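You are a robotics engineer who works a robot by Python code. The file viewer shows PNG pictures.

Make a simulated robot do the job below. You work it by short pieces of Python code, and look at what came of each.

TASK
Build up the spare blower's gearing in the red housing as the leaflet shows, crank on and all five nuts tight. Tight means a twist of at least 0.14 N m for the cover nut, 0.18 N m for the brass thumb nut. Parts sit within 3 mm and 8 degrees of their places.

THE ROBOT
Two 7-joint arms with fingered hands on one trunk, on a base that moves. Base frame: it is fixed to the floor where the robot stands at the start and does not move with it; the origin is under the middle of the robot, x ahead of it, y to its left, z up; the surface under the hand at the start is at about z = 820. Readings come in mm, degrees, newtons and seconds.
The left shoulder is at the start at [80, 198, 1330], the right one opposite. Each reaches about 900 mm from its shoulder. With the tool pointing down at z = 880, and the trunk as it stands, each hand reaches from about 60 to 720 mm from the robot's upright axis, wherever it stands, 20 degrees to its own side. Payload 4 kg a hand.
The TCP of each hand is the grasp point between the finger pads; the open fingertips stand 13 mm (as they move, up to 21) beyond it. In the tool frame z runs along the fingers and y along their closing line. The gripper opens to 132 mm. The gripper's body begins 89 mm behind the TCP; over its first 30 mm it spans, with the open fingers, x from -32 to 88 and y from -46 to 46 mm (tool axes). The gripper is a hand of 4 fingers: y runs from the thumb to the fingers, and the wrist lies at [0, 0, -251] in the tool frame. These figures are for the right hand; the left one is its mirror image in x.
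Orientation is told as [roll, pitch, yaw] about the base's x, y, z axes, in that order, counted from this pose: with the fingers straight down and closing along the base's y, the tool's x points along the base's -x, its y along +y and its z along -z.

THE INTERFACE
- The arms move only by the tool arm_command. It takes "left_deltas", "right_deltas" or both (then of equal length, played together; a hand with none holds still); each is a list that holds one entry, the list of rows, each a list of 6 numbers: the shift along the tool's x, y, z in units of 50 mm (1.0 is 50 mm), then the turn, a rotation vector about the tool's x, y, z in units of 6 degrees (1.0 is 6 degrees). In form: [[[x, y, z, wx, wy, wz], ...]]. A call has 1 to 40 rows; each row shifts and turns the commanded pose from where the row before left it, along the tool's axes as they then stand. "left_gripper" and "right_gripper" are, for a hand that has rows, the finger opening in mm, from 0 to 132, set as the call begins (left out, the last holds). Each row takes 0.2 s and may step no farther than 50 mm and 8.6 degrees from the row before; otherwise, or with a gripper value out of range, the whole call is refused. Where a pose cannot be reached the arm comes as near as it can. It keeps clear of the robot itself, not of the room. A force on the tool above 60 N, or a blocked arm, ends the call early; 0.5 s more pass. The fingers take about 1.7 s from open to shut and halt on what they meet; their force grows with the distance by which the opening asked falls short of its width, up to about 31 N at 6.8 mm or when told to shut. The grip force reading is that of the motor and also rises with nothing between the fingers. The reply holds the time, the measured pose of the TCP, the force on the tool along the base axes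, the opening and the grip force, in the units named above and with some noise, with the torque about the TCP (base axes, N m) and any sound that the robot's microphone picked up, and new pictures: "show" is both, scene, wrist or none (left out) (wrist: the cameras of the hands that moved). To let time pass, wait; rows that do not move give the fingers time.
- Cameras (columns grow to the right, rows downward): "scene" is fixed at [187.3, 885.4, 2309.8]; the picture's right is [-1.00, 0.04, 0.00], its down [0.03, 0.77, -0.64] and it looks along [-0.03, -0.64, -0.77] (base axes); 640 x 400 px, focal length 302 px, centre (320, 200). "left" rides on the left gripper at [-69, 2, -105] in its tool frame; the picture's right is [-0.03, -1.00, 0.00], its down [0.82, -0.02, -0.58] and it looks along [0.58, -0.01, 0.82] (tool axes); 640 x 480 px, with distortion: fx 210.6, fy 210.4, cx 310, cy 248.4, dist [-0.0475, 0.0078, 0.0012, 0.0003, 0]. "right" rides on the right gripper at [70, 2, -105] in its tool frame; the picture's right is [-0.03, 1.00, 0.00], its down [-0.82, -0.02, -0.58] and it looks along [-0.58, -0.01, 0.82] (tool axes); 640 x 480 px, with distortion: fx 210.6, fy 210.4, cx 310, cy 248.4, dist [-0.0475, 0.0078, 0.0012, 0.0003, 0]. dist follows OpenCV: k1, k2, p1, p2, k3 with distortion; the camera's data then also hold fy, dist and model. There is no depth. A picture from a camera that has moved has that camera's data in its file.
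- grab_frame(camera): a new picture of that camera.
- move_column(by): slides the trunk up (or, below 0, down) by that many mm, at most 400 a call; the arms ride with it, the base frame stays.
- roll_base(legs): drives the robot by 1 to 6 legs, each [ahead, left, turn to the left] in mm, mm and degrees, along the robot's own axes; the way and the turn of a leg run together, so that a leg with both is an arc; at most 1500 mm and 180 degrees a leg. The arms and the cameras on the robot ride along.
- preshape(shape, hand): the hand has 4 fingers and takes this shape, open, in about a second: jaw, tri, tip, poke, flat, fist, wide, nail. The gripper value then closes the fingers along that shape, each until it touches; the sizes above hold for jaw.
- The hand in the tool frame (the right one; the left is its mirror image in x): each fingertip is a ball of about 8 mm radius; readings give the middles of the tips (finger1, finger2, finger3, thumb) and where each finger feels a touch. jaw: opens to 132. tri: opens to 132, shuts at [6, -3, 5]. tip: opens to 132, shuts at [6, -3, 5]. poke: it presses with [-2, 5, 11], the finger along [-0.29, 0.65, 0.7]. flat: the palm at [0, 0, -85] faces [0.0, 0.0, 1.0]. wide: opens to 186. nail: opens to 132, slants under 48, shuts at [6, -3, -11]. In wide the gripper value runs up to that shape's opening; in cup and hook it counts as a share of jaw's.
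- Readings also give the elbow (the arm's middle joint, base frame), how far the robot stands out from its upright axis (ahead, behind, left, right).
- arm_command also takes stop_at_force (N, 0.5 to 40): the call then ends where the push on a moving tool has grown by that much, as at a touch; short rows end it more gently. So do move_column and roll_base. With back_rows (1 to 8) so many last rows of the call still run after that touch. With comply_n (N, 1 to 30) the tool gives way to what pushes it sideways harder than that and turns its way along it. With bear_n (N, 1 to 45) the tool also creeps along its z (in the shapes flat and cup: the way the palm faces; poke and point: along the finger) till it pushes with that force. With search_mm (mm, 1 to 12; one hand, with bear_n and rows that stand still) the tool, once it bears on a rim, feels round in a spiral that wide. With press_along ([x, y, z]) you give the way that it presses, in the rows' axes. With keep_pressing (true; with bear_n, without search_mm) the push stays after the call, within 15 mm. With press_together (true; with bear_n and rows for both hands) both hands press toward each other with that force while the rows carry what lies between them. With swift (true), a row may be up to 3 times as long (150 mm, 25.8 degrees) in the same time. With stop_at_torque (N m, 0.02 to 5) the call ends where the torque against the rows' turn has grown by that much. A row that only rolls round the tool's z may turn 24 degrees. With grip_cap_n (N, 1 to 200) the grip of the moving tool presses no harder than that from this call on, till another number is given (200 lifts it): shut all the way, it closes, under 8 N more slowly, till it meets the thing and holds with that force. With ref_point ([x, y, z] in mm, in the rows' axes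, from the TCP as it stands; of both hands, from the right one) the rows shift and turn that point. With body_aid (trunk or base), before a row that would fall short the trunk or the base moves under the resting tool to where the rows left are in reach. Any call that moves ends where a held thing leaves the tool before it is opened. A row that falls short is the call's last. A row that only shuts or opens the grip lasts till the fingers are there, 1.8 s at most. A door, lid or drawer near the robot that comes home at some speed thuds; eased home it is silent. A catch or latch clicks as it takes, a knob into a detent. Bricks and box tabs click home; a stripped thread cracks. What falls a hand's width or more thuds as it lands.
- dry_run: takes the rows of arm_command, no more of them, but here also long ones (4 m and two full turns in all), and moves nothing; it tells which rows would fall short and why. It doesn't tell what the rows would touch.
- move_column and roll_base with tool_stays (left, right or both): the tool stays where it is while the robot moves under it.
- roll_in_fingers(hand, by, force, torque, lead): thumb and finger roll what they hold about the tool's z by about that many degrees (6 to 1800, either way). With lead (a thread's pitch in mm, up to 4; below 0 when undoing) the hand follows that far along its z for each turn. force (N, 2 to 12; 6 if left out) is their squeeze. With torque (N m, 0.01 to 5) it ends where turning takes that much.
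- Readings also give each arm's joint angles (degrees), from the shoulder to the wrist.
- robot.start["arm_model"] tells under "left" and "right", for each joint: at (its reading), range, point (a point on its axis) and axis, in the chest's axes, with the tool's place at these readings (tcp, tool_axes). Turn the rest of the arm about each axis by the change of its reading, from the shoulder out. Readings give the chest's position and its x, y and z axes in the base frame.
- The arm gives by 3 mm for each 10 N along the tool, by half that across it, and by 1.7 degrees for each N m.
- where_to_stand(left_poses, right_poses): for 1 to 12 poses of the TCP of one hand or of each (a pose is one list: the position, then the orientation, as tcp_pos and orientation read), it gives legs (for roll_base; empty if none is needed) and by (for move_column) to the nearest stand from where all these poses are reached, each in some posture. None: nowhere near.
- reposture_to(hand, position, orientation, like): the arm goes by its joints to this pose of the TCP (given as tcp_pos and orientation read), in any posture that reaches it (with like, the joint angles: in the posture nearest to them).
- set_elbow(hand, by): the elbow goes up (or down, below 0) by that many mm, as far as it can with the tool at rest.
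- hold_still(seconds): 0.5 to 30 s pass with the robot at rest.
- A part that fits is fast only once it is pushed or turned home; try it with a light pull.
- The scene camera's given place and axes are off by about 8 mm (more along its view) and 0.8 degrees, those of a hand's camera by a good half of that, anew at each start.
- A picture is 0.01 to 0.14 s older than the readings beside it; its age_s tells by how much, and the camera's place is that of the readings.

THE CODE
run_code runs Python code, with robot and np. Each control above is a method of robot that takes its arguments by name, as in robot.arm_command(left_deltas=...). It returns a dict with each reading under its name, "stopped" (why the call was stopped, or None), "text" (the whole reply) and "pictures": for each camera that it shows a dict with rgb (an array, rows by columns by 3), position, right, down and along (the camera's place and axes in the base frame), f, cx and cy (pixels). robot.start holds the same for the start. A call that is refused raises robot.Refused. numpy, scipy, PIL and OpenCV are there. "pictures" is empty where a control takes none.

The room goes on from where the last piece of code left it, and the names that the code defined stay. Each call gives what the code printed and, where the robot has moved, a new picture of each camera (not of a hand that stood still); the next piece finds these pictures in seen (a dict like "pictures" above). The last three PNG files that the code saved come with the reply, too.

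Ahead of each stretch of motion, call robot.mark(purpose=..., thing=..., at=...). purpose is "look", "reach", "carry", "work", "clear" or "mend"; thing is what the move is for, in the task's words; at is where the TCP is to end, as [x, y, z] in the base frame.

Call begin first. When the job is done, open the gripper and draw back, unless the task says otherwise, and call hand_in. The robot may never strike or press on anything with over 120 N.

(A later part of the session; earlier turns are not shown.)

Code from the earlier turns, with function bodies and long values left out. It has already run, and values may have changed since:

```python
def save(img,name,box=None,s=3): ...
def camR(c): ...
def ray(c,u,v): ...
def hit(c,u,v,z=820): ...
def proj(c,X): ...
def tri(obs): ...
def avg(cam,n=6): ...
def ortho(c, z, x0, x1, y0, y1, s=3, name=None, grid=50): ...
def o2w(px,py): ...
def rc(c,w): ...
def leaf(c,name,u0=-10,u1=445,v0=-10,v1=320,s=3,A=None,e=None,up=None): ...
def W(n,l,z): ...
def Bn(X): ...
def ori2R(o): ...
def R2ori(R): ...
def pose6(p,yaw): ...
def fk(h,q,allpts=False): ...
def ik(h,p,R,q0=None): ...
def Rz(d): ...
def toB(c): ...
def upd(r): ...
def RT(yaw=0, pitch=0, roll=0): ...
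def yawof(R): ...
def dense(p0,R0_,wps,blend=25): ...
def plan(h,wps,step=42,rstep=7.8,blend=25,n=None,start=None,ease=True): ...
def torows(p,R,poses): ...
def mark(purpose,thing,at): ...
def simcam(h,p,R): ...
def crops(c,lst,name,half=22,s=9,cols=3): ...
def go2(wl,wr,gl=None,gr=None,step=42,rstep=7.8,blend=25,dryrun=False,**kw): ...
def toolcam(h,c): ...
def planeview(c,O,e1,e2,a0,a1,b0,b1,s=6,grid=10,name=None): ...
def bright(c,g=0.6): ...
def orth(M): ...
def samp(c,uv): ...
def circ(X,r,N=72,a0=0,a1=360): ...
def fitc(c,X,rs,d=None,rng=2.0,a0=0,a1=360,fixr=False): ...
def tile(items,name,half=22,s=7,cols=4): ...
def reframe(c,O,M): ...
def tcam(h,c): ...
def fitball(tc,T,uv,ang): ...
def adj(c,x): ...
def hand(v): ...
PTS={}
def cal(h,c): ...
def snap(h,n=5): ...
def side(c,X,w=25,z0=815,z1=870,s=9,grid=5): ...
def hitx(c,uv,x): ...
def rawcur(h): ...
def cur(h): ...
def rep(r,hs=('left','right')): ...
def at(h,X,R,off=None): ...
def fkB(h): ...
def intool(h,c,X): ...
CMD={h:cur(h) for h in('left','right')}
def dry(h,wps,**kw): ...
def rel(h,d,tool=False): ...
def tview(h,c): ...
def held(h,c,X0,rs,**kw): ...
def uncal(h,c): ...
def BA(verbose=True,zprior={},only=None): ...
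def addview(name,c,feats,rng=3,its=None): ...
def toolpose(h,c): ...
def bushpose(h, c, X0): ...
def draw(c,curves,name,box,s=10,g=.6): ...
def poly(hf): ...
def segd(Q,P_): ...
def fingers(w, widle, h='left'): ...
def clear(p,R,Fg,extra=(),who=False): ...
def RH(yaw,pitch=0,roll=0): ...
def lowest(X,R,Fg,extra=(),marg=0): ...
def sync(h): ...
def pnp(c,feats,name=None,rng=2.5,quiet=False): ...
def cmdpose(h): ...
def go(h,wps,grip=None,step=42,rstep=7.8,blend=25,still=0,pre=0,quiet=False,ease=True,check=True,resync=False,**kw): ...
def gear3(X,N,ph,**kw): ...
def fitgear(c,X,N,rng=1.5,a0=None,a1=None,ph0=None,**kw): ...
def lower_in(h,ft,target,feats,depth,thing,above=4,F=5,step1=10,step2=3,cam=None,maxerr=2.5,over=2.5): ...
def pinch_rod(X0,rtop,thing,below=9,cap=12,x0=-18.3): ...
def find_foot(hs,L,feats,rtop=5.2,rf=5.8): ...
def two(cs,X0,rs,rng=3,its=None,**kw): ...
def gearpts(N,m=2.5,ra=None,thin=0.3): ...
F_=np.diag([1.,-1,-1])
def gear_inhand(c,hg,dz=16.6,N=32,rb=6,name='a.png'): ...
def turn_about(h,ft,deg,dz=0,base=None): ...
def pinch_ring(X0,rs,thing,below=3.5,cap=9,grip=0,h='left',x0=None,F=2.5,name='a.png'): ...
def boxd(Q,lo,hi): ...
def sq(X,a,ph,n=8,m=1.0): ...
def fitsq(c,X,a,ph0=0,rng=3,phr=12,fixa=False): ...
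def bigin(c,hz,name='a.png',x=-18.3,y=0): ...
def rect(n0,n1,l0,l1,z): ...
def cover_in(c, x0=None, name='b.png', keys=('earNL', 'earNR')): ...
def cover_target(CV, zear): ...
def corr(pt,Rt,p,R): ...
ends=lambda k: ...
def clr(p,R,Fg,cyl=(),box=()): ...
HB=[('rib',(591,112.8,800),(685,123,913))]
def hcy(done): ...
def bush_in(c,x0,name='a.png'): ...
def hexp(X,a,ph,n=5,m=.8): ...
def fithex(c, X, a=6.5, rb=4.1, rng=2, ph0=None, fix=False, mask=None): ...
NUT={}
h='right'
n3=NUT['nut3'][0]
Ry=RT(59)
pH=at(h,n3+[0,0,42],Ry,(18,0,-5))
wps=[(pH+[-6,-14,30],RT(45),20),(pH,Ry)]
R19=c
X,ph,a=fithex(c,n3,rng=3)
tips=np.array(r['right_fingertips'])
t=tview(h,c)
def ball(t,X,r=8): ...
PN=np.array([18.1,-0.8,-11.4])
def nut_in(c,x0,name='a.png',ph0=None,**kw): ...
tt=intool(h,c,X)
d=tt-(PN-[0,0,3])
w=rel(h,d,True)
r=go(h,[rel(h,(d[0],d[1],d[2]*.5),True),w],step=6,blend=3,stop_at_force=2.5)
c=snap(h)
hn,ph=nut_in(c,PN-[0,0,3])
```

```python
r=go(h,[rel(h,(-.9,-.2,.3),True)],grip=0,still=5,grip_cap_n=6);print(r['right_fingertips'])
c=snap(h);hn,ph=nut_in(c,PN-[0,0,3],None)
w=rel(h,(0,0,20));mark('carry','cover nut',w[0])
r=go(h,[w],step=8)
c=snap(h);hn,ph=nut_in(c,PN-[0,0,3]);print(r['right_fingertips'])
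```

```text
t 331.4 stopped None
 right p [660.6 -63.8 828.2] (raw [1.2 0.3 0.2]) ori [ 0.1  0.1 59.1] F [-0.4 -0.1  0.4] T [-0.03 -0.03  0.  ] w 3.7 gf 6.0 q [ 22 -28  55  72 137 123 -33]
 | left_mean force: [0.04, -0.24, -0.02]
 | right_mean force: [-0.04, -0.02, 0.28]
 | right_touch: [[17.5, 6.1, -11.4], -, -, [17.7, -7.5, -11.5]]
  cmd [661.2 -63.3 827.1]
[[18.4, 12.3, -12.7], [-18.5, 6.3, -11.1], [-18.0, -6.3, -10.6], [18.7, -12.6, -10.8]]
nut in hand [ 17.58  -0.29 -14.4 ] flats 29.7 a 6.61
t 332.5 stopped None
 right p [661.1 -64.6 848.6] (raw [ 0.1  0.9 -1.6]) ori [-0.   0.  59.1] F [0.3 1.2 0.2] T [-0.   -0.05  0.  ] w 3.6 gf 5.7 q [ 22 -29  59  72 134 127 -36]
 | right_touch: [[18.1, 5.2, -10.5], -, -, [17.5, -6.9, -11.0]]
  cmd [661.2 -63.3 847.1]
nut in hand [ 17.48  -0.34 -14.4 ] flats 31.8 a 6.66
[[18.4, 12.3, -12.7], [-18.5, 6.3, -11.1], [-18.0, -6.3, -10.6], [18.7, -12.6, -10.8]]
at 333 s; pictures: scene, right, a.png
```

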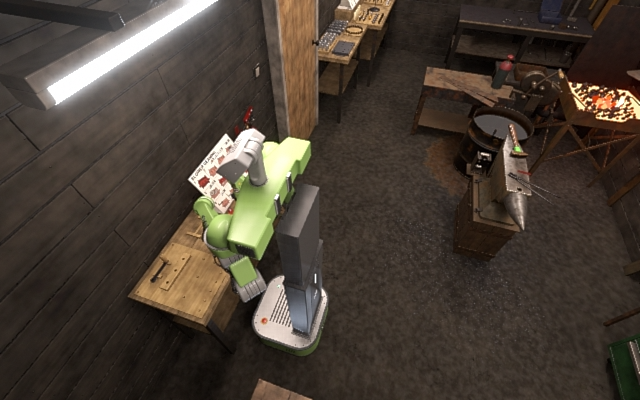

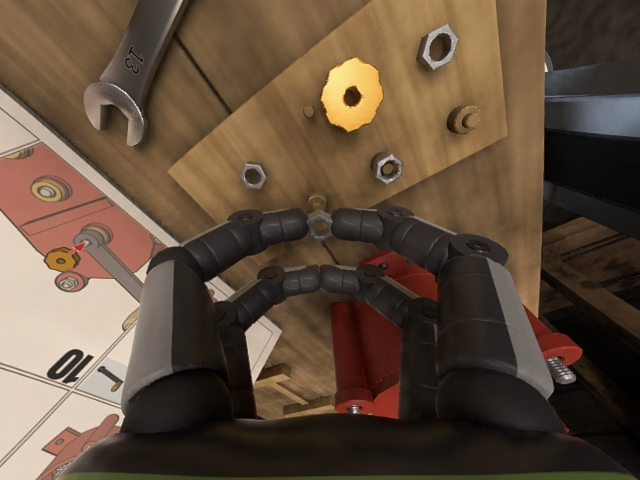

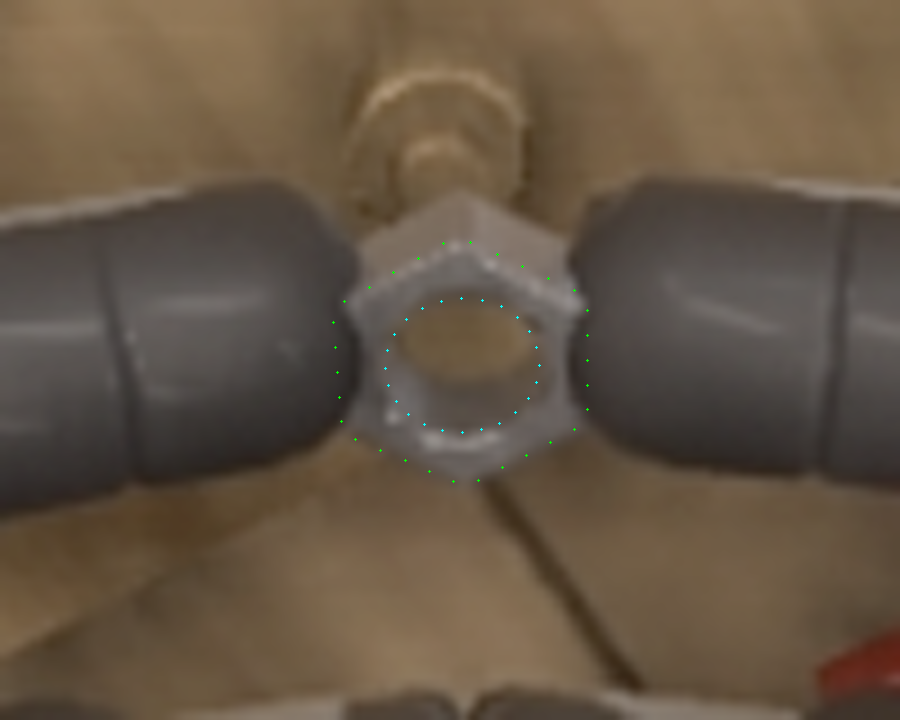

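```python
hn=np.array([17.5,-.3,-14.3]);fn=hn+[0,0,8];Rn=RT(35)
pT=at(h,PTS['studFR']+[0,0,14],Rn,fn);mark('carry','cover nut',pT);print(pT)
p0=CMD[h][0]
wps=[(np.array([668,-58,915.]),RT(55),30),(pT+[-6,-18,14],RT(38),15),(pT,Rn)]
r=go(h,wps,still=1)
c=snap(h);R20=c;hn,ph=nut_in(c,hn,None)
PTS['tR']=np.array([636.8,33.0,915.3]);PTS['tL']=np.array([637.8,151.5,915.3])
FN=[('studNR',[3.1]),('tR',[12.5]),('tM',[12.5]),('studFR',[3.1])]
cp,o=pnp(c,FN,'b.png');p,R=toolpose(h,cp);print(p+R@fn)
u=proj(cp,PTS['studFR'])[0].astype(int);draw(cp,[circ(PTS['studFR'],3.1),circ(PTS['studFR']*[1,1,0]+[0,0,900.8],13),circ(p+R@fn,4.1)],'a.png',(u[0]-45,u[1]-35,u[0]+45,u[1]+45),9,.7);
```

```text
[706.04  36.74 918.98]
t 334.9 stopped None
 right p [705.4  36.8 919.8] (raw [ 1.2 -0.1  0. ]) ori [ 0.2 -0.1 35.2] F [-0.2 -0.4  0.2] T [-0.01  0.02  0.  ] w 3.2 gf 6.4 q [  4 -23  62  75 118 150 -11]
 | right_touch: [[18.0, 6.8, -11.1], -, -, [17.5, -5.6, -11.3]]
  cmd [706.   36.7 919. ]
nut in hand [ 17.48   0.22 -14.3 ] flats 33.0 a 6.6
pnp shift [ 0.78  0.5  -0.65] rot [-0.04  0.01 -0.07] {'tR': [-0.3, -0.5], 'tM': [-0.2, -0.1], 'studFR': [1.3, 3.3]}
[692.11  26.96 925.45]
at 335 s; pictures: scene, right, b.png, a.png
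```

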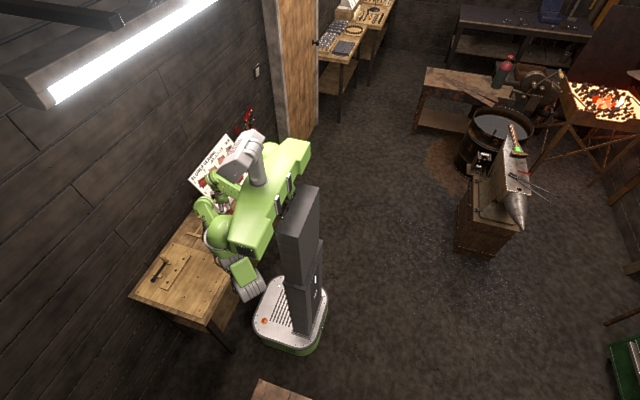

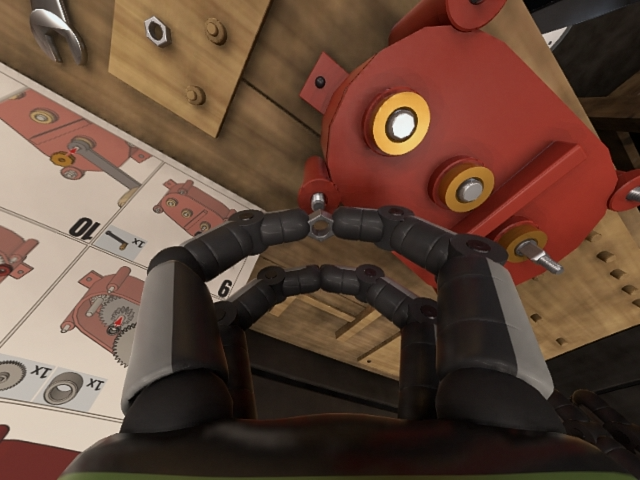

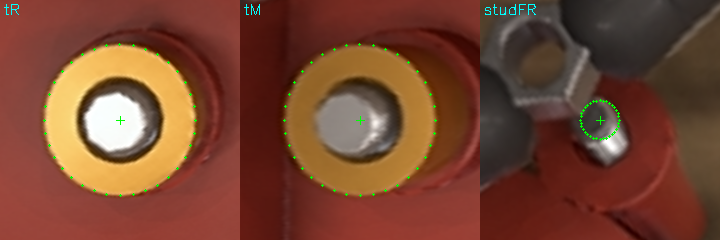

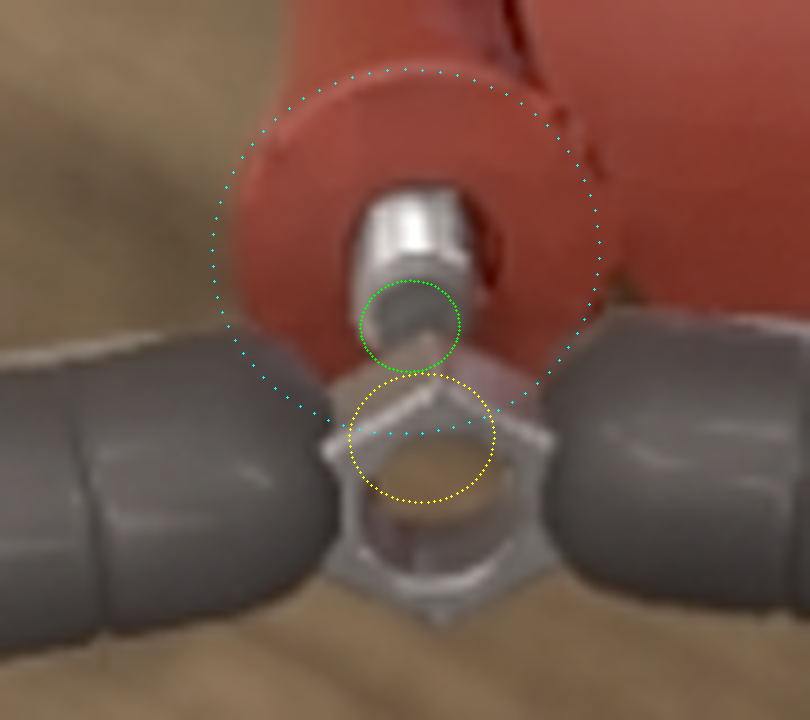

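```python
t=tview(h,c)
x0_,y0_=u[0]-45,u[1]-35
def px(a,b): return (x0_+(a+.5)/9-.5,y0_+(b+.5)/9-.5)
def hitz(t,uv,z):
    rr=ray(t,*uv);o=t['position'];return o+rr*(z-o[2])/rr[2]
print('top corner near',hitz(t,px(440,385),-14.3),'far',hitz(t,px(440,622),-14.3),'bottom corner',hitz(t,px(432,335),-6.3))
print('stud',hit(cp,*px(416,313),910.4), hitz(t,px(416,313),p[2]-910.4))
hn,ph=nut_in(c,(16.5,.4,-14.3),'a.png',rng=1,rb=4.3)
draw(tview(h,R19),[circ((18,0,0),1)],None,(0,0,10,10));
```

```text
top corner near [ 24.77   0.42 -14.3 ] far [ 10.29   0.46 -14.3 ] bottom corner [23.89  0.29 -6.3 ]
stud [691.22  26.5  910.4 ] [18.52 -0.2   8.78]
nut in hand [ 17.64   1.29 -14.3 ] flats 24.6 a 6.23
at 335 s; pictures: a.png
```

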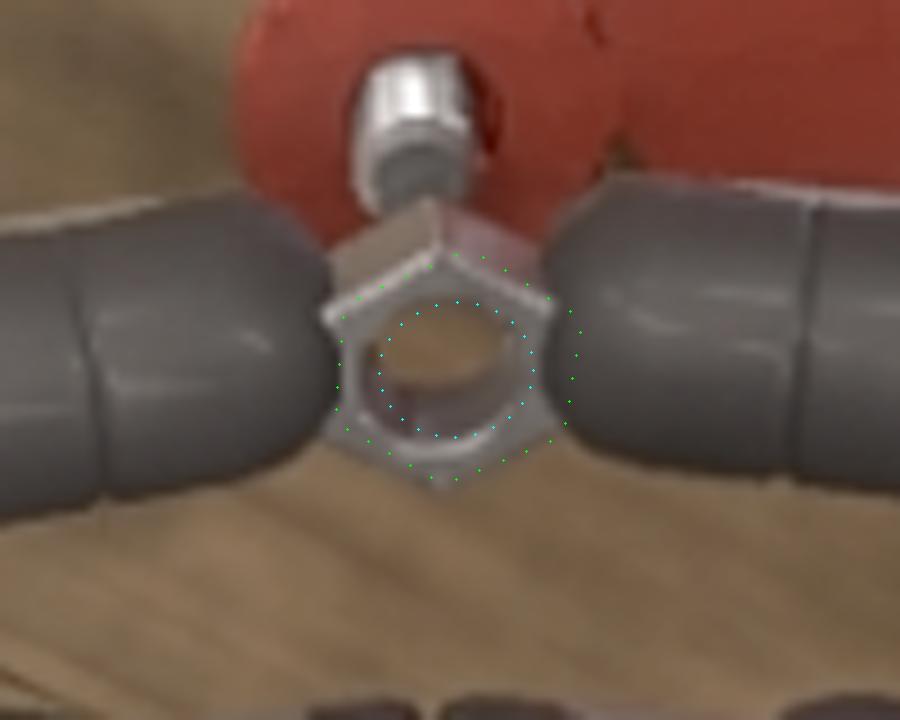

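```python
hn=np.array([17.5,.44,-14.3]);fn=hn+[0,0,6.5]
PTS['sFR']=hit(cp,*px(416,313),910.4)
FN=[('tR',[12.5]),('tM',[12.5])]
cp2,o=pnp(c,FN);sFR=hit(cp2,*px(416,313),910.4);print(sFR)
r,c=lower_in(h,fn,sFR,FN,2,'cover nut',above=4,F=2,cam=cp2,step1=6,step2=1.5,over=2)
p,R=toolpose(h,c);hn2,ph=nut_in(c,hn,'a.png',rng=.7,ph0=30,fix=True)
```

```text
pnp shift [ 0.78  0.06 -0.3 ] rot [-0.01 -0.02  0.  ] {'tR': [0.0, 0.1], 'tM': [-0.1, -0.0]}
[691.31  26.11 910.4 ]
t 336.0 stopped None
 right p [707.1  34.9 907.1] (raw [-0.9  2.1 -0.2]) ori [ 0.1 -0.1 35. ] F [-0.2  0.3  0.2] T [-0.    0.01 -0.02] w 3.2 gf 7.1 q [  4 -22  59  76 120 147  -9]
 | right_touch: [[18.0, 7.4, -11.2], -, -, [17.3, -5.7, -11.1]]
  cmd [705.7  35.8 906.1]
pnp shift [-0.54  0.47 -0.17] rot [ 0.01  0.01 -0.01] {'tR': [0.1, 0.1], 'tM': [-0.0, -0.1]}
foot [691.97  25.67 914.67] err [-0.66  0.44 -4.27]
t 338.1 stopped stopped in row 6 (right hand): the force on the tool changed by as much as was asked; the commanded pose now lies on the row's line, as far along as the tool got
 right p [706.1  36.9 899. ] (raw [-0.6  0.4  0.9]) ori [ 0.2 -0.1 35.1] F [ 0.9  1.2 -1. ] T [-0.04  0.01  0.  ] w 3.6 gf 6.0 q [  4 -22  57  77 122 146  -8]
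 | right_touch: [[17.6, 6.0, -10.7], -, -, [17.4, -7.0, -10.6]]
 | stopped in row 6 (right hand): the force on the tool changed by as much as was asked; the commanded pose now lies on the row's line, as far along as the tool got
  cmd [705.   36.2 897.8]
pnp shift [-0.32 -0.54 -0.15] rot [ 0.01 -0.   -0.01] {'tR': [-0.0, -0.1], 'tM': [-0.0, 0.0]}
foot now [691.21  26.63 906.59] depth 3.8
nut in hand [ 17.1   -0.13 -14.3 ] flats 27.4 a 6.5
at 338 s; pictures: scene, right, a.png
```

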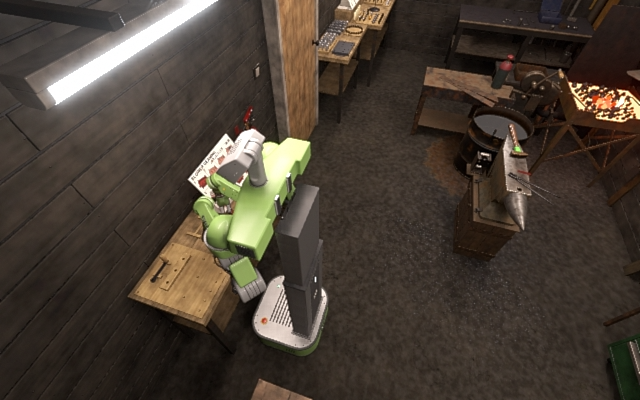

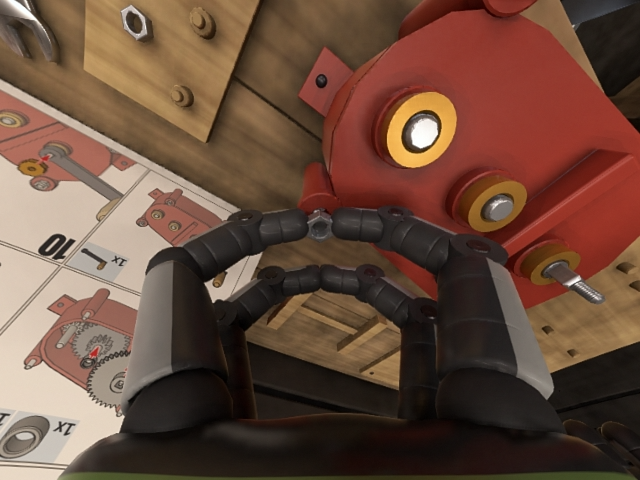

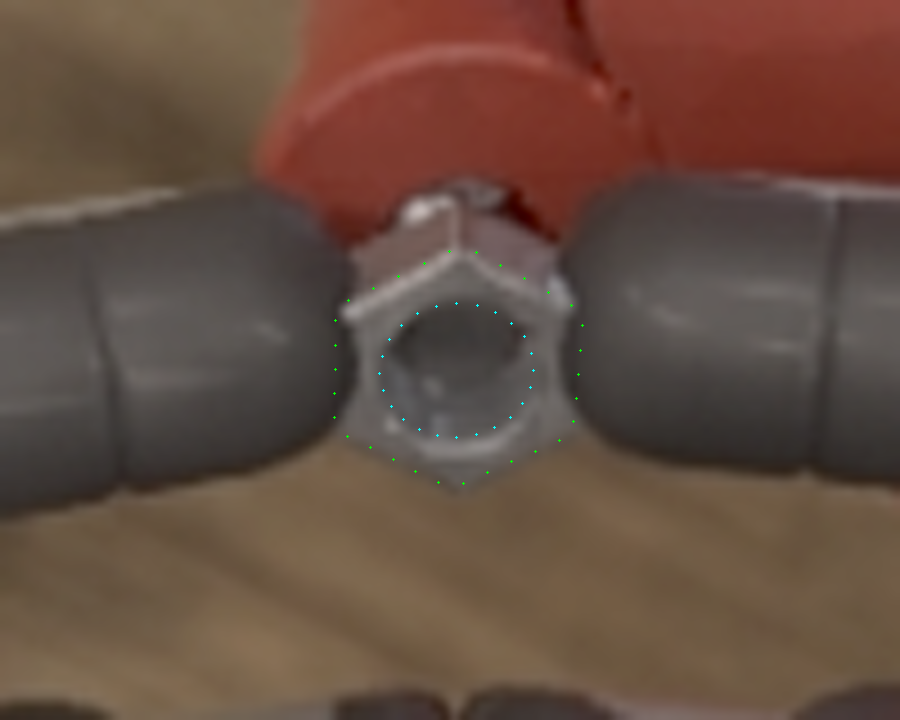

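```python
mark('work','cover nut',CMD[h][0])
r=upd(robot.roll_in_fingers(hand='right',by=180,force=5,torque=0.1,lead=1.25));rep(r,(h,));print(r['right_fingertips']);sync(h)
c,o=pnp(snap(h),FN);p,R=toolpose(h,c);print(p)
def nut_on(c,s,name='a.png',z0=905,z1=915):
    # height of a nut on the stud s from its parallax
    best=None
    X,ph,a=fithex(c,np.append(s[:2],(z0+z1)/2),rng=2.8,fix=True,rb=4.3)
    rr=X-c['position'];k=((s[:2]-c['position'][:2])@rr[:2])/(rr[:2]@rr[:2]);Y=c['position']+k*rr
    print('nut top',Y.round(2),'flats',round(ph,1))
    if name:
        u=proj(c,Y)[0].astype(int);draw(c,[hexp(Y,6.5,ph)[0],circ(s,3.1,24),circ(np.append(s[:2],900.8),13)],name,(u[0]-50,u[1]-45,u[0]+50,u[1]+35),9,.7)
    return Y,ph
nut_on(c,sFR)
cl=snap('left');u=proj(cl,sFR)[0].astype(int);save(bright(cl,.7)['rgb'],'b.png',(u[0]-40,u[1]-30,u[0]+40,u[1]+30),10)
```

```text
t 357.8 stopped the grip shut on nothing
 right p [697.3  34.4 901.5] (raw [-3.  -2.5 -1.3]) ori [ -0.2   0.4 -74.4] F [ 0.3 -1.3 -0.3] T [0.02 0.01 0.02] w 0.0 gf 5.0 q [  5 -13  38  93 107 164  86]
 | left_mean force: [0.25, 0.03, -0.12]
 | right_mean force: [-0.77, -1.15, -0.09]
 | fingers rolled: 101.0
 | strokes: 3
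 | stopped: the grip shut on nothing
[[17.8, 4.3, -10.3], [-18.2, 4.3, -10.8], [-17.4, -6.8, -9.3], [17.9, -5.6, -10.6]]
pnp shift [-1.22 -1.6   0.51] rot [-0.01  0.   -0.05] {'tR': [0.4, -0.1], 'tM': [-0.6, 0.2]}
[696.11  32.83 902.05]
nut top [692.08  26.29 914.12] flats 49.2
at 358 s; pictures: scene, right, a.png, b.png
```

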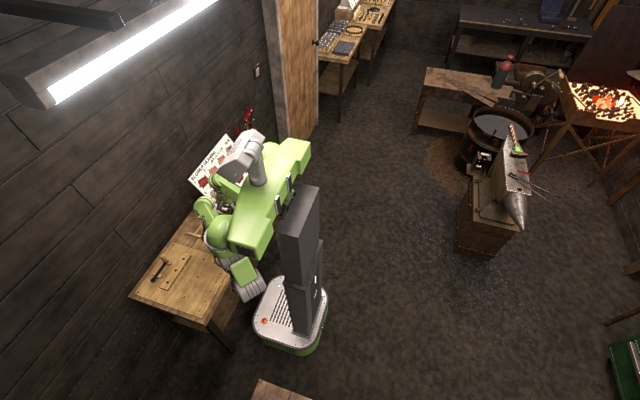

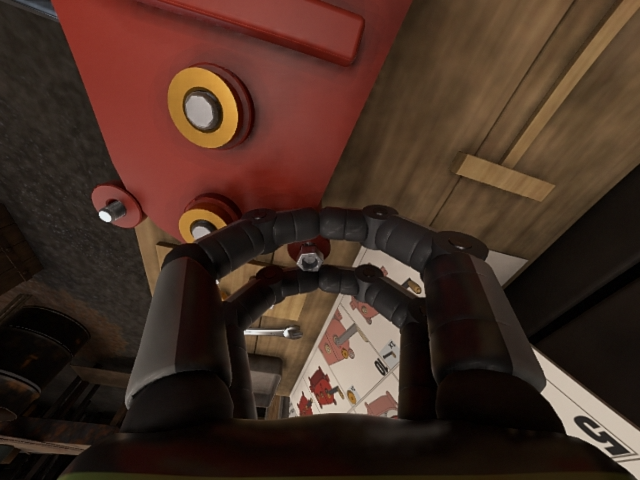

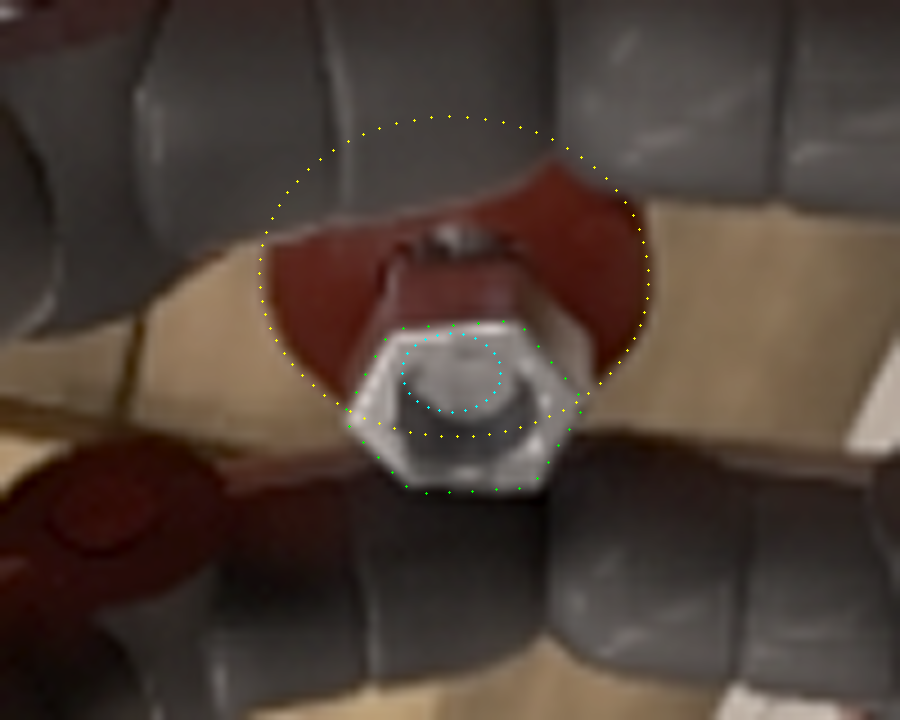

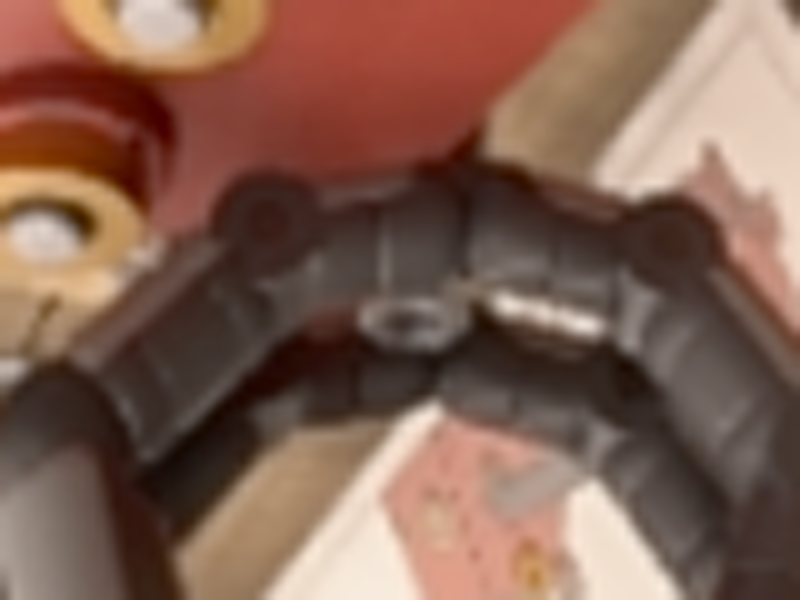

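```python
p,R=cur(h);print(p,CMD[h][0])
w=rel(h,(0,0,48));mark('mend','cover nut',w[0])
r=go(h,[w],grip=26,pre=2,step=20)
r=upd(robot.preshape(shape='tip',hand='right'));rep(r,(h,));print(r['right_fingertips'])
c,o=pnp(snap(h),FN+[('studNR',[3.1])]);p,R=toolpose(h,c);print(p)
nut_on(c,sFR)
for j in robot.start['arm_model']['right']['joints'] if 'joints' in robot.start['arm_model']['right'] else []: print(j['range'])
```

```text
[697.33  34.44 901.53] [695.84  33.16 900.87]
t 360.3 stopped None
 right p [696.3  33.  949.9] (raw [-2.3 -0.9 -0.8]) ori [ -0.2   0.2 -74.4] F [ 0.8  0.4 -0.3] T [-0.03  0.01 -0.01] w 26.4 gf 0.0 q [  5 -26  66  77 105 165  84]
  cmd [695.8  33.2 948.9]
t 361.2 stopped None
 right p [696.4  33.  949.6] (raw [-2.4 -0.9 -0.9]) ori [ -0.2   0.3 -74.4] F [-0.5  1.  -0.3] T [ 0.02 -0.    0.05] w 129.0 gf 0.0 q [  5 -26  66  77 105 165  84]
[[17.5, 73.1, 5.7], [-17.9, 71.6, 6.7], [-17.3, -73.0, 5.6], [19.0, -73.2, 6.2]]
pnp shift [-1.67 -0.1  -0.38] rot [ 0.03 -0.01  0.  ] {'tR': [0.1, 0.2], 'tM': [-0.5, 0.1], 'studNR': [0.1, -0.3]}
[694.74  32.93 949.19]
nut top [691.69  26.2  912.86] flats 50.9
at 361 s; pictures: scene, right, a.png
```

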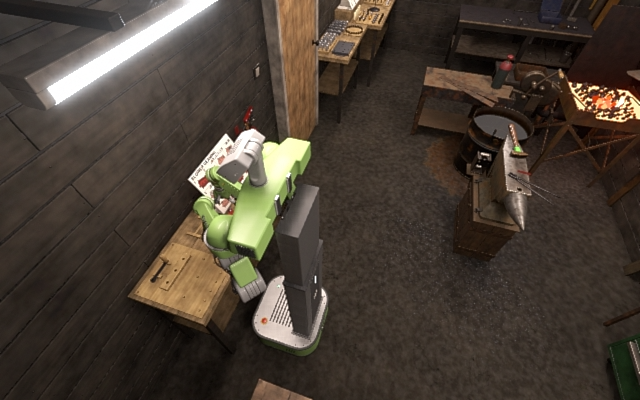

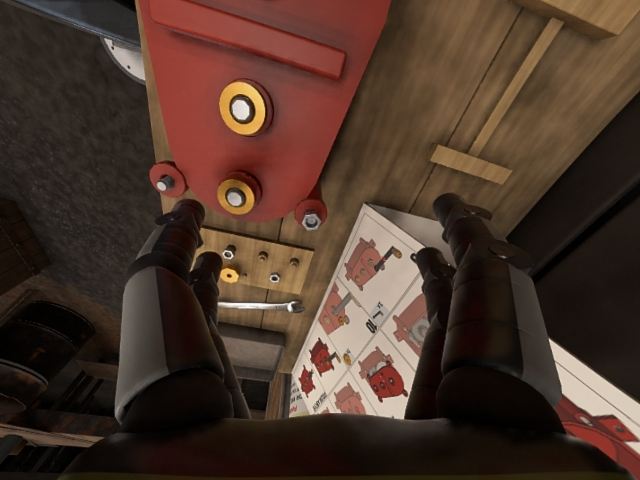

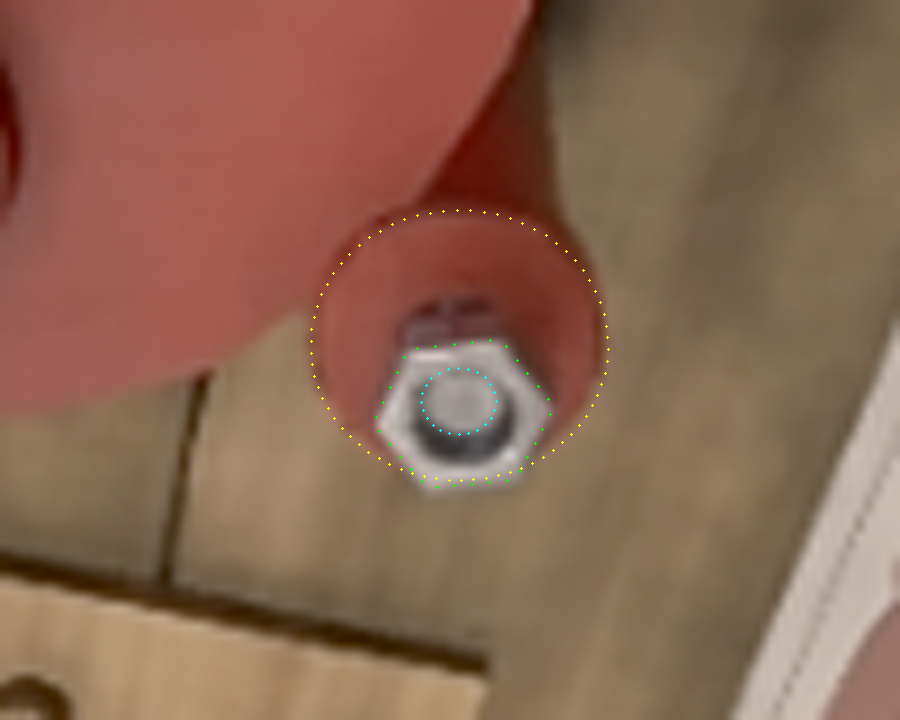

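```python
am=robot.start['arm_model']['right'];print([j['range'] for j in (am['joints'] if isinstance(am,dict) and 'joints' in am else am)] if not isinstance(am,dict) or 'joints' in am else am.keys())
S={'L':PTS['tL'],'M':PTS['tM'],'R':PTS['tR']}
def hcy2(skip): return [(k,PTS[k],7.5,910.4) for k in('studFR','studNR','studFL','studNL') if k!=skip]+[('boss'+k,S[k],14.8,906.2) for k in 'LMR']+[('sh'+k,S[k],6,939 if k=='L' else 918) for k in 'LMR']+[('bush'+k,S[k],12.5,915.3) for k in 'LMR']
def fingers_nail(w,widle):
    out=[]
    for x,y0 in((18,w),(-18,widle)):
        for sg in(1,-1):
            J=np.array([(y0,-11.3),(y0+22,-14),(y0+40,-38),(45,-90)])
            for i,rad in enumerate((8.5,9,9.5)):
                for t_ in np.linspace(0,1,8): q=J[i]*(1-t_)+J[i+1]*t_;out.append((x,sg*q[0],q[1],rad))
    return np.array(out)
for k in ('studFR','studNR','studFL','studNL'):
    X=PTS[k]*[1,1,0]+[0,0,908.5]
    for nm,fa,fb,off in (('tip',fingers(12.5,6,'right'),fingers(19,19,'right'),(18,0,4.6)),('nail',fingers_nail(12.5,6),fingers_nail(19,19),(18,0,-11.3))):
        bad=[y for y in range(-180,181,10) if min(clr(at(h,X,RT(y),off),RT(y),f,hcy2(k),HB)[0] for f in(fa,fb))<2]
        print(k,nm,'blocked',bad)
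```

```text
dict_keys(['at', 'range', 'point', 'axis', 'slides', 'tcp', 'tool_axes'])
studFR tip blocked [-180, -170, -160, -150, -140, -130, 120, 130, 140, 150, 160, 170, 180]
studFR nail blocked [-180, -170, -160, -150, -140, -130, -120, -110, -100, -90, -80, 60, 70, 80, 90, 100, 110, 120, 130, 140, 150, 160, 170, 180]
studNR tip blocked [-50, -40, -30, -20, -10, 0, 10, 20, 30, 40, 50, 60]
studNR nail blocked [-100, -90, -80, -70, -60, -50, -40, -30, -20, -10, 0, 10, 20, 30, 40, 50, 60, 70, 80, 90, 100, 110, 120]
studFL tip blocked []
studFL nail blocked [-160, -110, -100, -90, -80, -60, -50, 120, 140, 150, 160, 170]
studNL tip blocked []
studNL nail blocked [-130, -120, -100, -90, -80, -70, -20, 10, 20, 30, 40, 60]
at 361 s; pictures: none, as the robot has not moved
```

```python
print(am['range'])
X=PTS['studFR']*[1,1,0]+[0,0,908.7]
for y in (100,105,110,115,120,125,130,-115,-120,-125,-130,-135,-140):
    print(y,[clr(at(h,X,RT(y),(18,0,4.6)),RT(y),f,hcy2('studFR'),HB) for f in (fingers(12.5,6,'right'),fingers(15,15,'right'),fingers(18,18,'right'))])
```

```text
[[-107.0, 107.0], [-66.0, 124.0], [-26.0, 95.0], [2.0, 147.0], [-164.0, 164.0], [-164.0, 164.0], [-172.0, 172.0]]
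100 [(np.float64(10.6), 'bushR'), (np.float64(9.4), 'bushR'), (np.float64(8.0), 'bushR')]
105 [(np.float64(12.0), 'bushR'), (np.float64(8.1), 'bushR'), (np.float64(6.8), 'bushR')]
110 [(np.float64(9.6), 'bushR'), (np.float64(5.1), 'bushR'), (np.float64(3.9), 'bushR')]
115 [(np.float64(6.7), 'bushR'), (np.float64(2.7), 'bushR'), (np.float64(0.9), 'bushR')]
120 [(np.float64(4.4), 'bushR'), (np.float64(0.0), 'bushR'), (np.float64(-1.8), 'bushR')]
125 [(np.float64(2.8), 'bushR'), (np.float64(-2.2), 'bushR'), (np.float64(-4.1), 'bushR')]
130 [(np.float64(1.2), 'bushR'), (np.float64(-4.0), 'bushR'), (np.float64(-6.2), 'bushR')]
-115 [(np.float64(15.1), 'bushR'), (np.float64(10.5), 'bushR'), (np.float64(9.1), 'bushR')]
-120 [(np.float64(11.8), 'bushR'), (np.float64(7.2), 'bushR'), (np.float64(5.9), 'bushR')]
-125 [(np.float64(8.7), 'bushR'), (np.float64(4.4), 'bushR'), (np.float64(3.1), 'bushR')]
-130 [(np.float64(6.0), 'bushR'), (np.float64(1.9), 'bushR'), (np.float64(0.0), 'bushR')]
-135 [(np.float64(3.8), 'bushR'), (np.float64(-0.6), 'bushR'), (np.float64(-2.6), 'bushR')]
-140 [(np.float64(2.4), 'bushR'), (np.float64(-2.8), 'bushR'), (np.float64(-4.6), 'bushR')]
at 361 s; pictures: none, as the robot has not moved
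```

```python
PT=np.array([18.1,-.3,4.6]);sFR=np.array([691.5,26.2,910.4])
pa=at(h,sFR*[1,1,0]+[0,0,926],RT(81),PT);mark('reach','cover nut',pa)
wps=[(at(h,sFR*[1,1,0]+[0,0,944],RT(0),PT),RT(0),10),(at(h,sFR*[1,1,0]+[0,0,938],RT(65),PT),RT(65),5),(pa,RT(81))]
r=go(h,wps,grip=22,rstep=8.3,still=1)
c=snap(h);cp,o=pnp(c,FN);p,R=toolpose(h,cp);Y,ph=nut_on(cp,sFR);print(R.T@(Y-p))
```

```text
t 365.6 stopped None
 right p [694.2  45.  932.2] (raw [-1.1  0.6 -1.5]) ori [ 0.2 -0.2 81.1] F [-0.3  0.6 -0.2] T [-0.01  0.02  0.  ] w 21.0 gf 0.1 q [  3 -38  86  59 128 137 -46]
  cmd [694.   44.1 930.6]
pnp shift [ 0.03 -0.94 -0.6 ] rot [ 0.02  0.   -0.03] {'tR': [-0.2, -0.1], 'tM': [0.1, -0.0]}
nut top [692.04  26.15 913.29] flats 52.1
[18.01 -0.65 18.23]
at 366 s; pictures: scene, right, a.png
```

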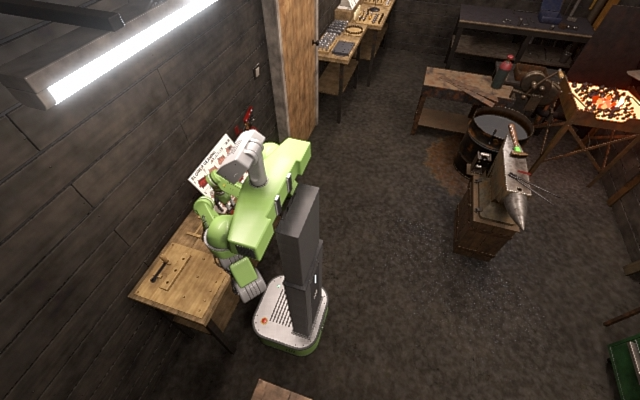

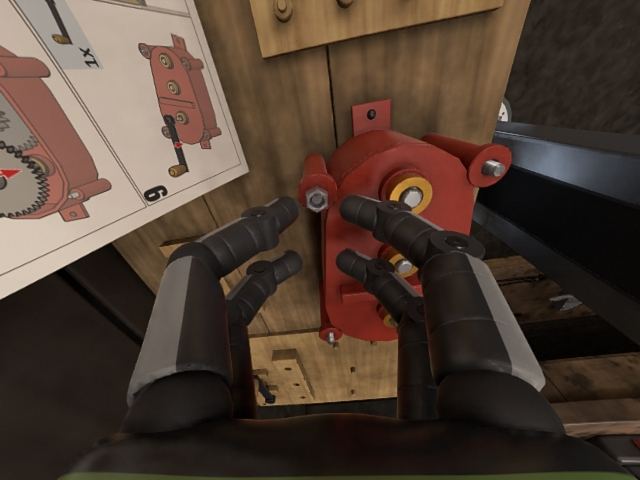

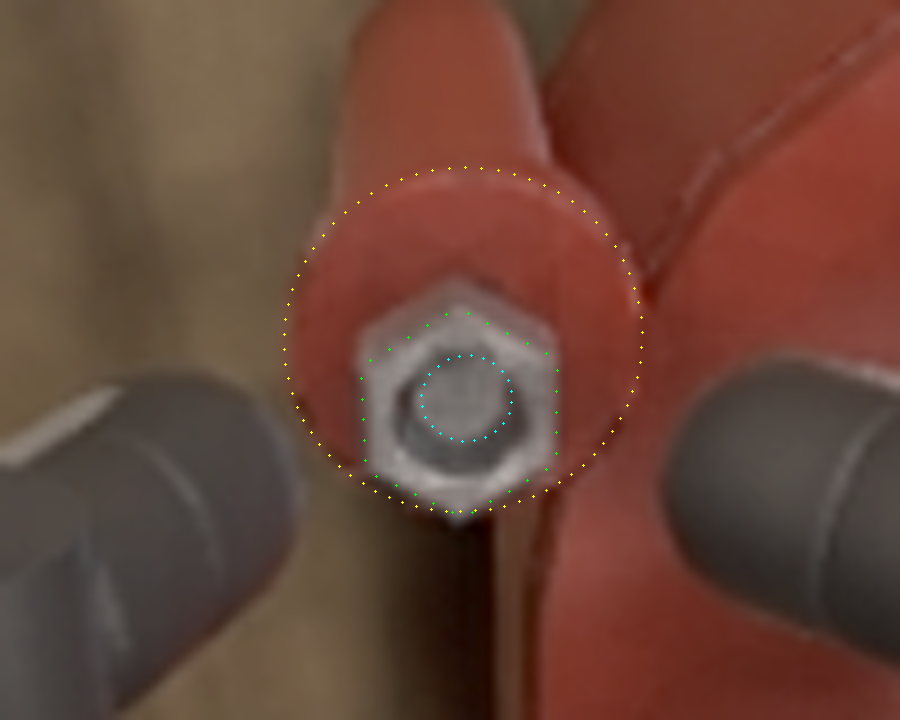

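```python
def tq(r,ref):
    p,R=rawcur(h);F=Bn(r[h+'_wrist_force']);T=Bn(r[h+'_ft_torque']);a=R@np.array(ref,float)/1000
    return round(float((T-np.cross(a,F))[2]),3)
def spin(deg,ref,step=18,grip=None,pre=0,still=0,dz=0,shift=None,quiet=False,**kw):
    n=max(1,int(np.ceil(abs(deg)/step)));rows=[[0,0,dz/n/50,0,0,deg/n/6]]*n
    if pre: rows=[[0.]*6]*pre+rows
    if shift is not None: rows=[list(np.array(shift)/50)+[0,0,0]]+rows
    rows=[[float(x) for x in q] for q in rows+[[0.]*6]*still]
    a={h+'_deltas':[rows],'ref_point':[float(x) for x in ref]}
    if grip is not None: a[h+'_gripper']=float(grip)
    r=upd(robot.arm_command(**a,**kw));sync(h)
    if not quiet: rep(r,(h,));print('  torque on the axis',tq(r,ref))
    return r
tt=R.T@(Y-p);d=tt-(PT-[0,0,2.5]);w=rel(h,d,True);mark('reach','cover nut',w[0])
r=go(h,[w],step=5,stop_at_force=3,quiet=True);print(r['stopped'])
r=go(h,[],grip=0,still=3,grip_cap_n=8);print(r['right_fingertips'])
c=snap(h);cp,o=pnp(c,FN);p,R=toolpose(h,cp);Y,ph=nut_on(cp,sFR,None);tt=R.T@(Y-p);print(tt)
```

```text
None
t 368.5 stopped None
 right p [692.6  43.4 915.3] (raw [-0.9  1.9 -1.4]) ori [ 0.2 -0.3 81. ] F [-2.2  0.4  0.1] T [ 0.03  0.04 -0.06] w 7.9 gf 8.3 q [  3 -37  83  60 130 134 -44]
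 | left_mean force: [-0.07, 0.13, -0.08]
 | right_mean force: [-0.25, 0.21, 0.05]
 | right_touch: [[17.0, 10.9, 13.4], -, -, [17.8, -13.8, 11.2]]
  cmd [694.4  44.2 914.5]
[[18.6, 12.3, 4.3], [-18.5, 3.7, 4.1], [-17.5, -3.5, 4.2], [17.7, -13.8, 5.4]]
pnp shift [-0.46  1.07 -0.45] rot [-0.01  0.03 -0.03] {'tR': [-0.4, 0.6], 'tM': [0.6, -0.5]}
nut top [690.81  26.28 913.21] flats 52.1
[18.2  -1.58  1.57]
at 369 s; pictures: scene, right
```

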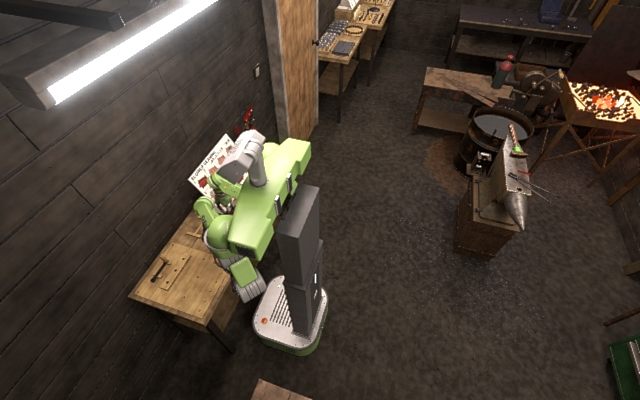

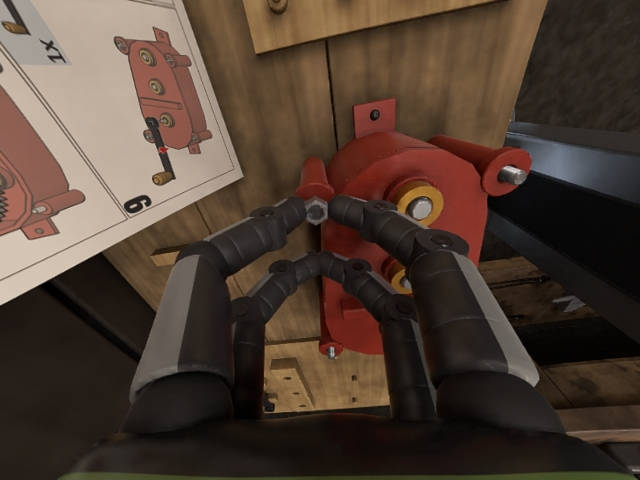

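```python
save(bright(c,.7)['rgb'],'b.png',(270,170,370,250),9)
ref=np.array([18.2,-1.3,4.]);mark('work','cover nut',CMD[h][0])
r=spin(205,ref,step=15,stop_at_torque=.15,still=1)
c=snap(h);cp,o=pnp(c,FN);p,R=toolpose(h,cp);Y,ph=nut_on(cp,sFR);tt=R.T@(Y-p);print(tt,r['right_fingertips'])
```

```text
Traceback (most recent call last):
  File "code163", line 4, in <module>
    r=spin(205,ref,step=15,stop_at_torque=.15,still=1)
  File "code162", line 12, in spin
    r=upd(robot.arm_command(**a,**kw));sync(h)
          ~~~~~~~~~~~~~~~~~^^^^^^^^^^
Refused: row 1 steps farther than a row can; nothing moved
at 369 s; pictures: scene, b.png
```

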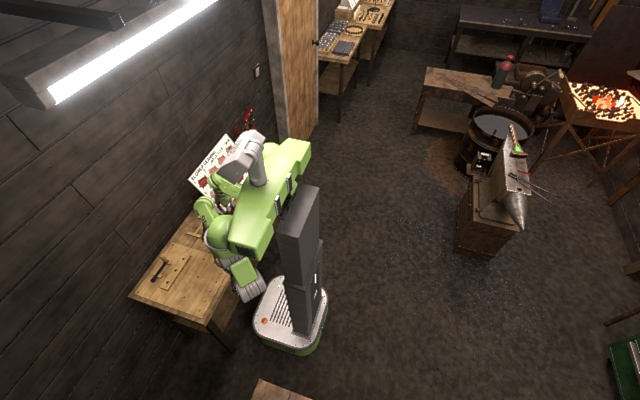

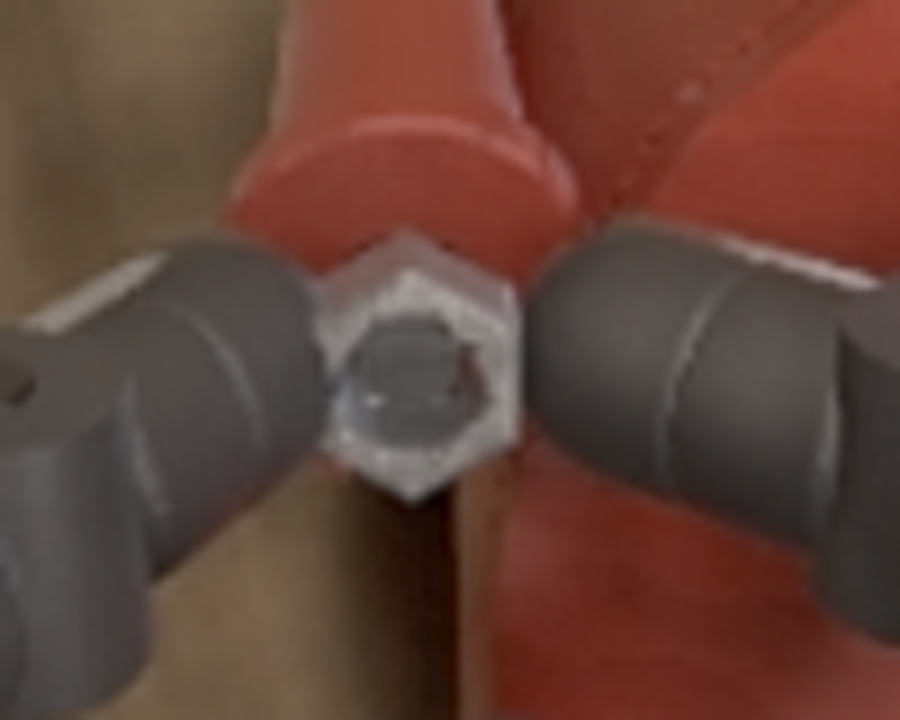

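```python
mark('mend','cover nut',CMD[h][0]+[0,0,1.6])
r=go(h,[rel(h,(0,0,1.6))],still=3);print(r['right_fingertips'])
c=snap(h);cp,o=pnp(c,FN);p,R=toolpose(h,cp);Y,ph=nut_on(cp,sFR);tt=R.T@(Y-p);print(tt)
```

```text
t 369.5 stopped None
 right p [694.4  43.7 915.4] (raw [-2.4  1.4 -0.8]) ori [ 0.3 -0.3 80.8] F [-2.5  1.6 -2. ] T [ 0.04  0.08 -0.04] w 7.0 gf 7.9 q [  3 -37  83  60 130 135 -44]
 | left_mean force: [0.14, -0.05, -0.21]
 | right_mean force: [-1.97, 1.87, -1.45]
 | right_touch: [[14.8, 10.0, 13.7], -, -, [18.2, -7.9, 3.9]]
  cmd [694.4  44.2 916.1]
[[17.6, 11.8, 5.2], [-18.5, 3.7, 4.1], [-18.0, -4.7, 3.9], [18.0, -11.2, 4.2]]
pnp shift [-2.1   0.62  0.56] rot [-0.    0.03  0.02] {'tR': [0.3, 0.2], 'tM': [-0.1, -0.1]}
nut top [690.5   26.31 913.49] flats 49.8
[18.05 -1.15  2.39]
at 370 s; pictures: scene, a.png
```

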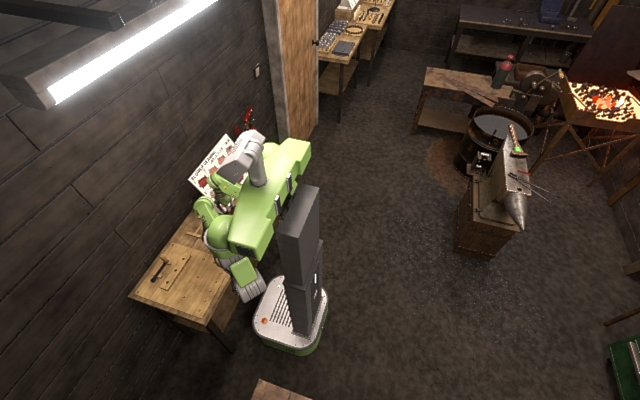

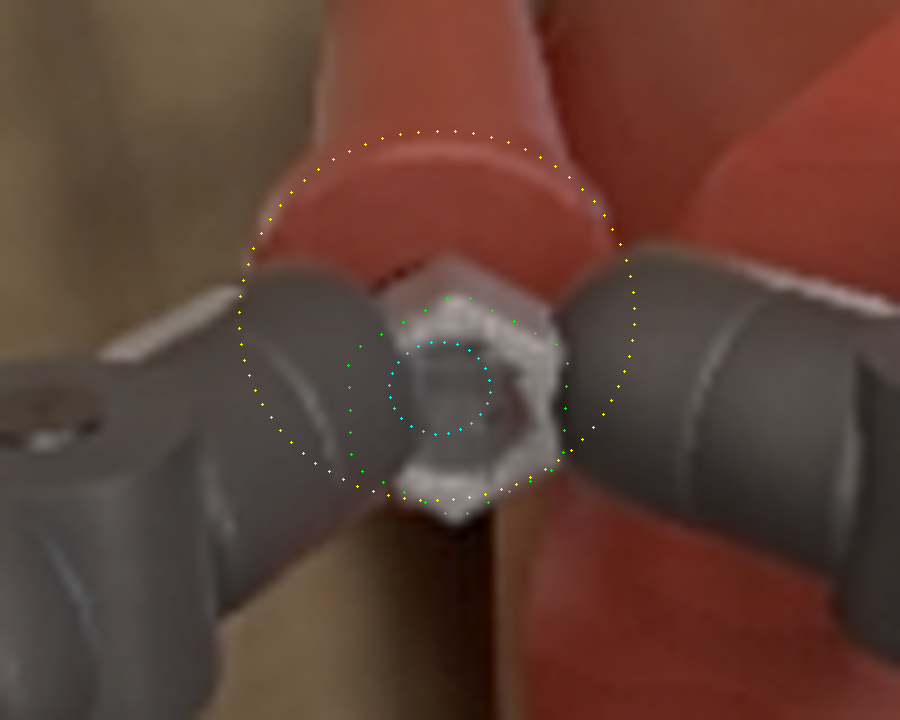

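```python
mark('mend','cover nut',CMD[h][0]+[0,0,1.2])
r=go(h,[rel(h,(0,0,1.2))],grip=18,pre=1,quiet=True)
r=go(h,[],grip=0,still=3,grip_cap_n=6);print(r['right_fingertips'])
c=snap(h);cp,o=pnp(c,FN);p,R=toolpose(h,cp);Y,ph=nut_on(cp,sFR);tt=R.T@(Y-p);print(p,tt)
```

```text
t 372.3 stopped None
 right p [694.1  43.9 918.7] (raw [-0.4  0.6 -1.6]) ori [ 0.2 -0.3 81. ] F [-1.3  0.4  0.2] T [0.   0.05 0.  ] w 6.8 gf 6.4 q [  3 -37  83  60 130 135 -44]
 | left_mean force: [-0.14, -0.13, 0.01]
 | right_mean force: [-0.08, 0.28, 0.2]
 | right_touch: [[17.3, 5.3, 5.8], -, -, [18.6, -8.0, 5.4]]
  cmd [694.4  44.2 917.3]
[[17.8, 11.8, 6.3], [-18.3, 5.5, 4.3], [-18.8, -7.0, 4.7], [17.7, -14.4, 5.1]]
pnp shift [-1.79  0.4  -0.19] rot [ 0.01  0.04 -0.01] {'tR': [-0.0, 0.3], 'tM': [0.2, -0.3]}
nut top [690.48  26.31 913.74] flats 52.3
[692.26  44.32 918.5 ] [18.08 -1.07  4.68]
at 372 s; pictures: scene, a.png
```

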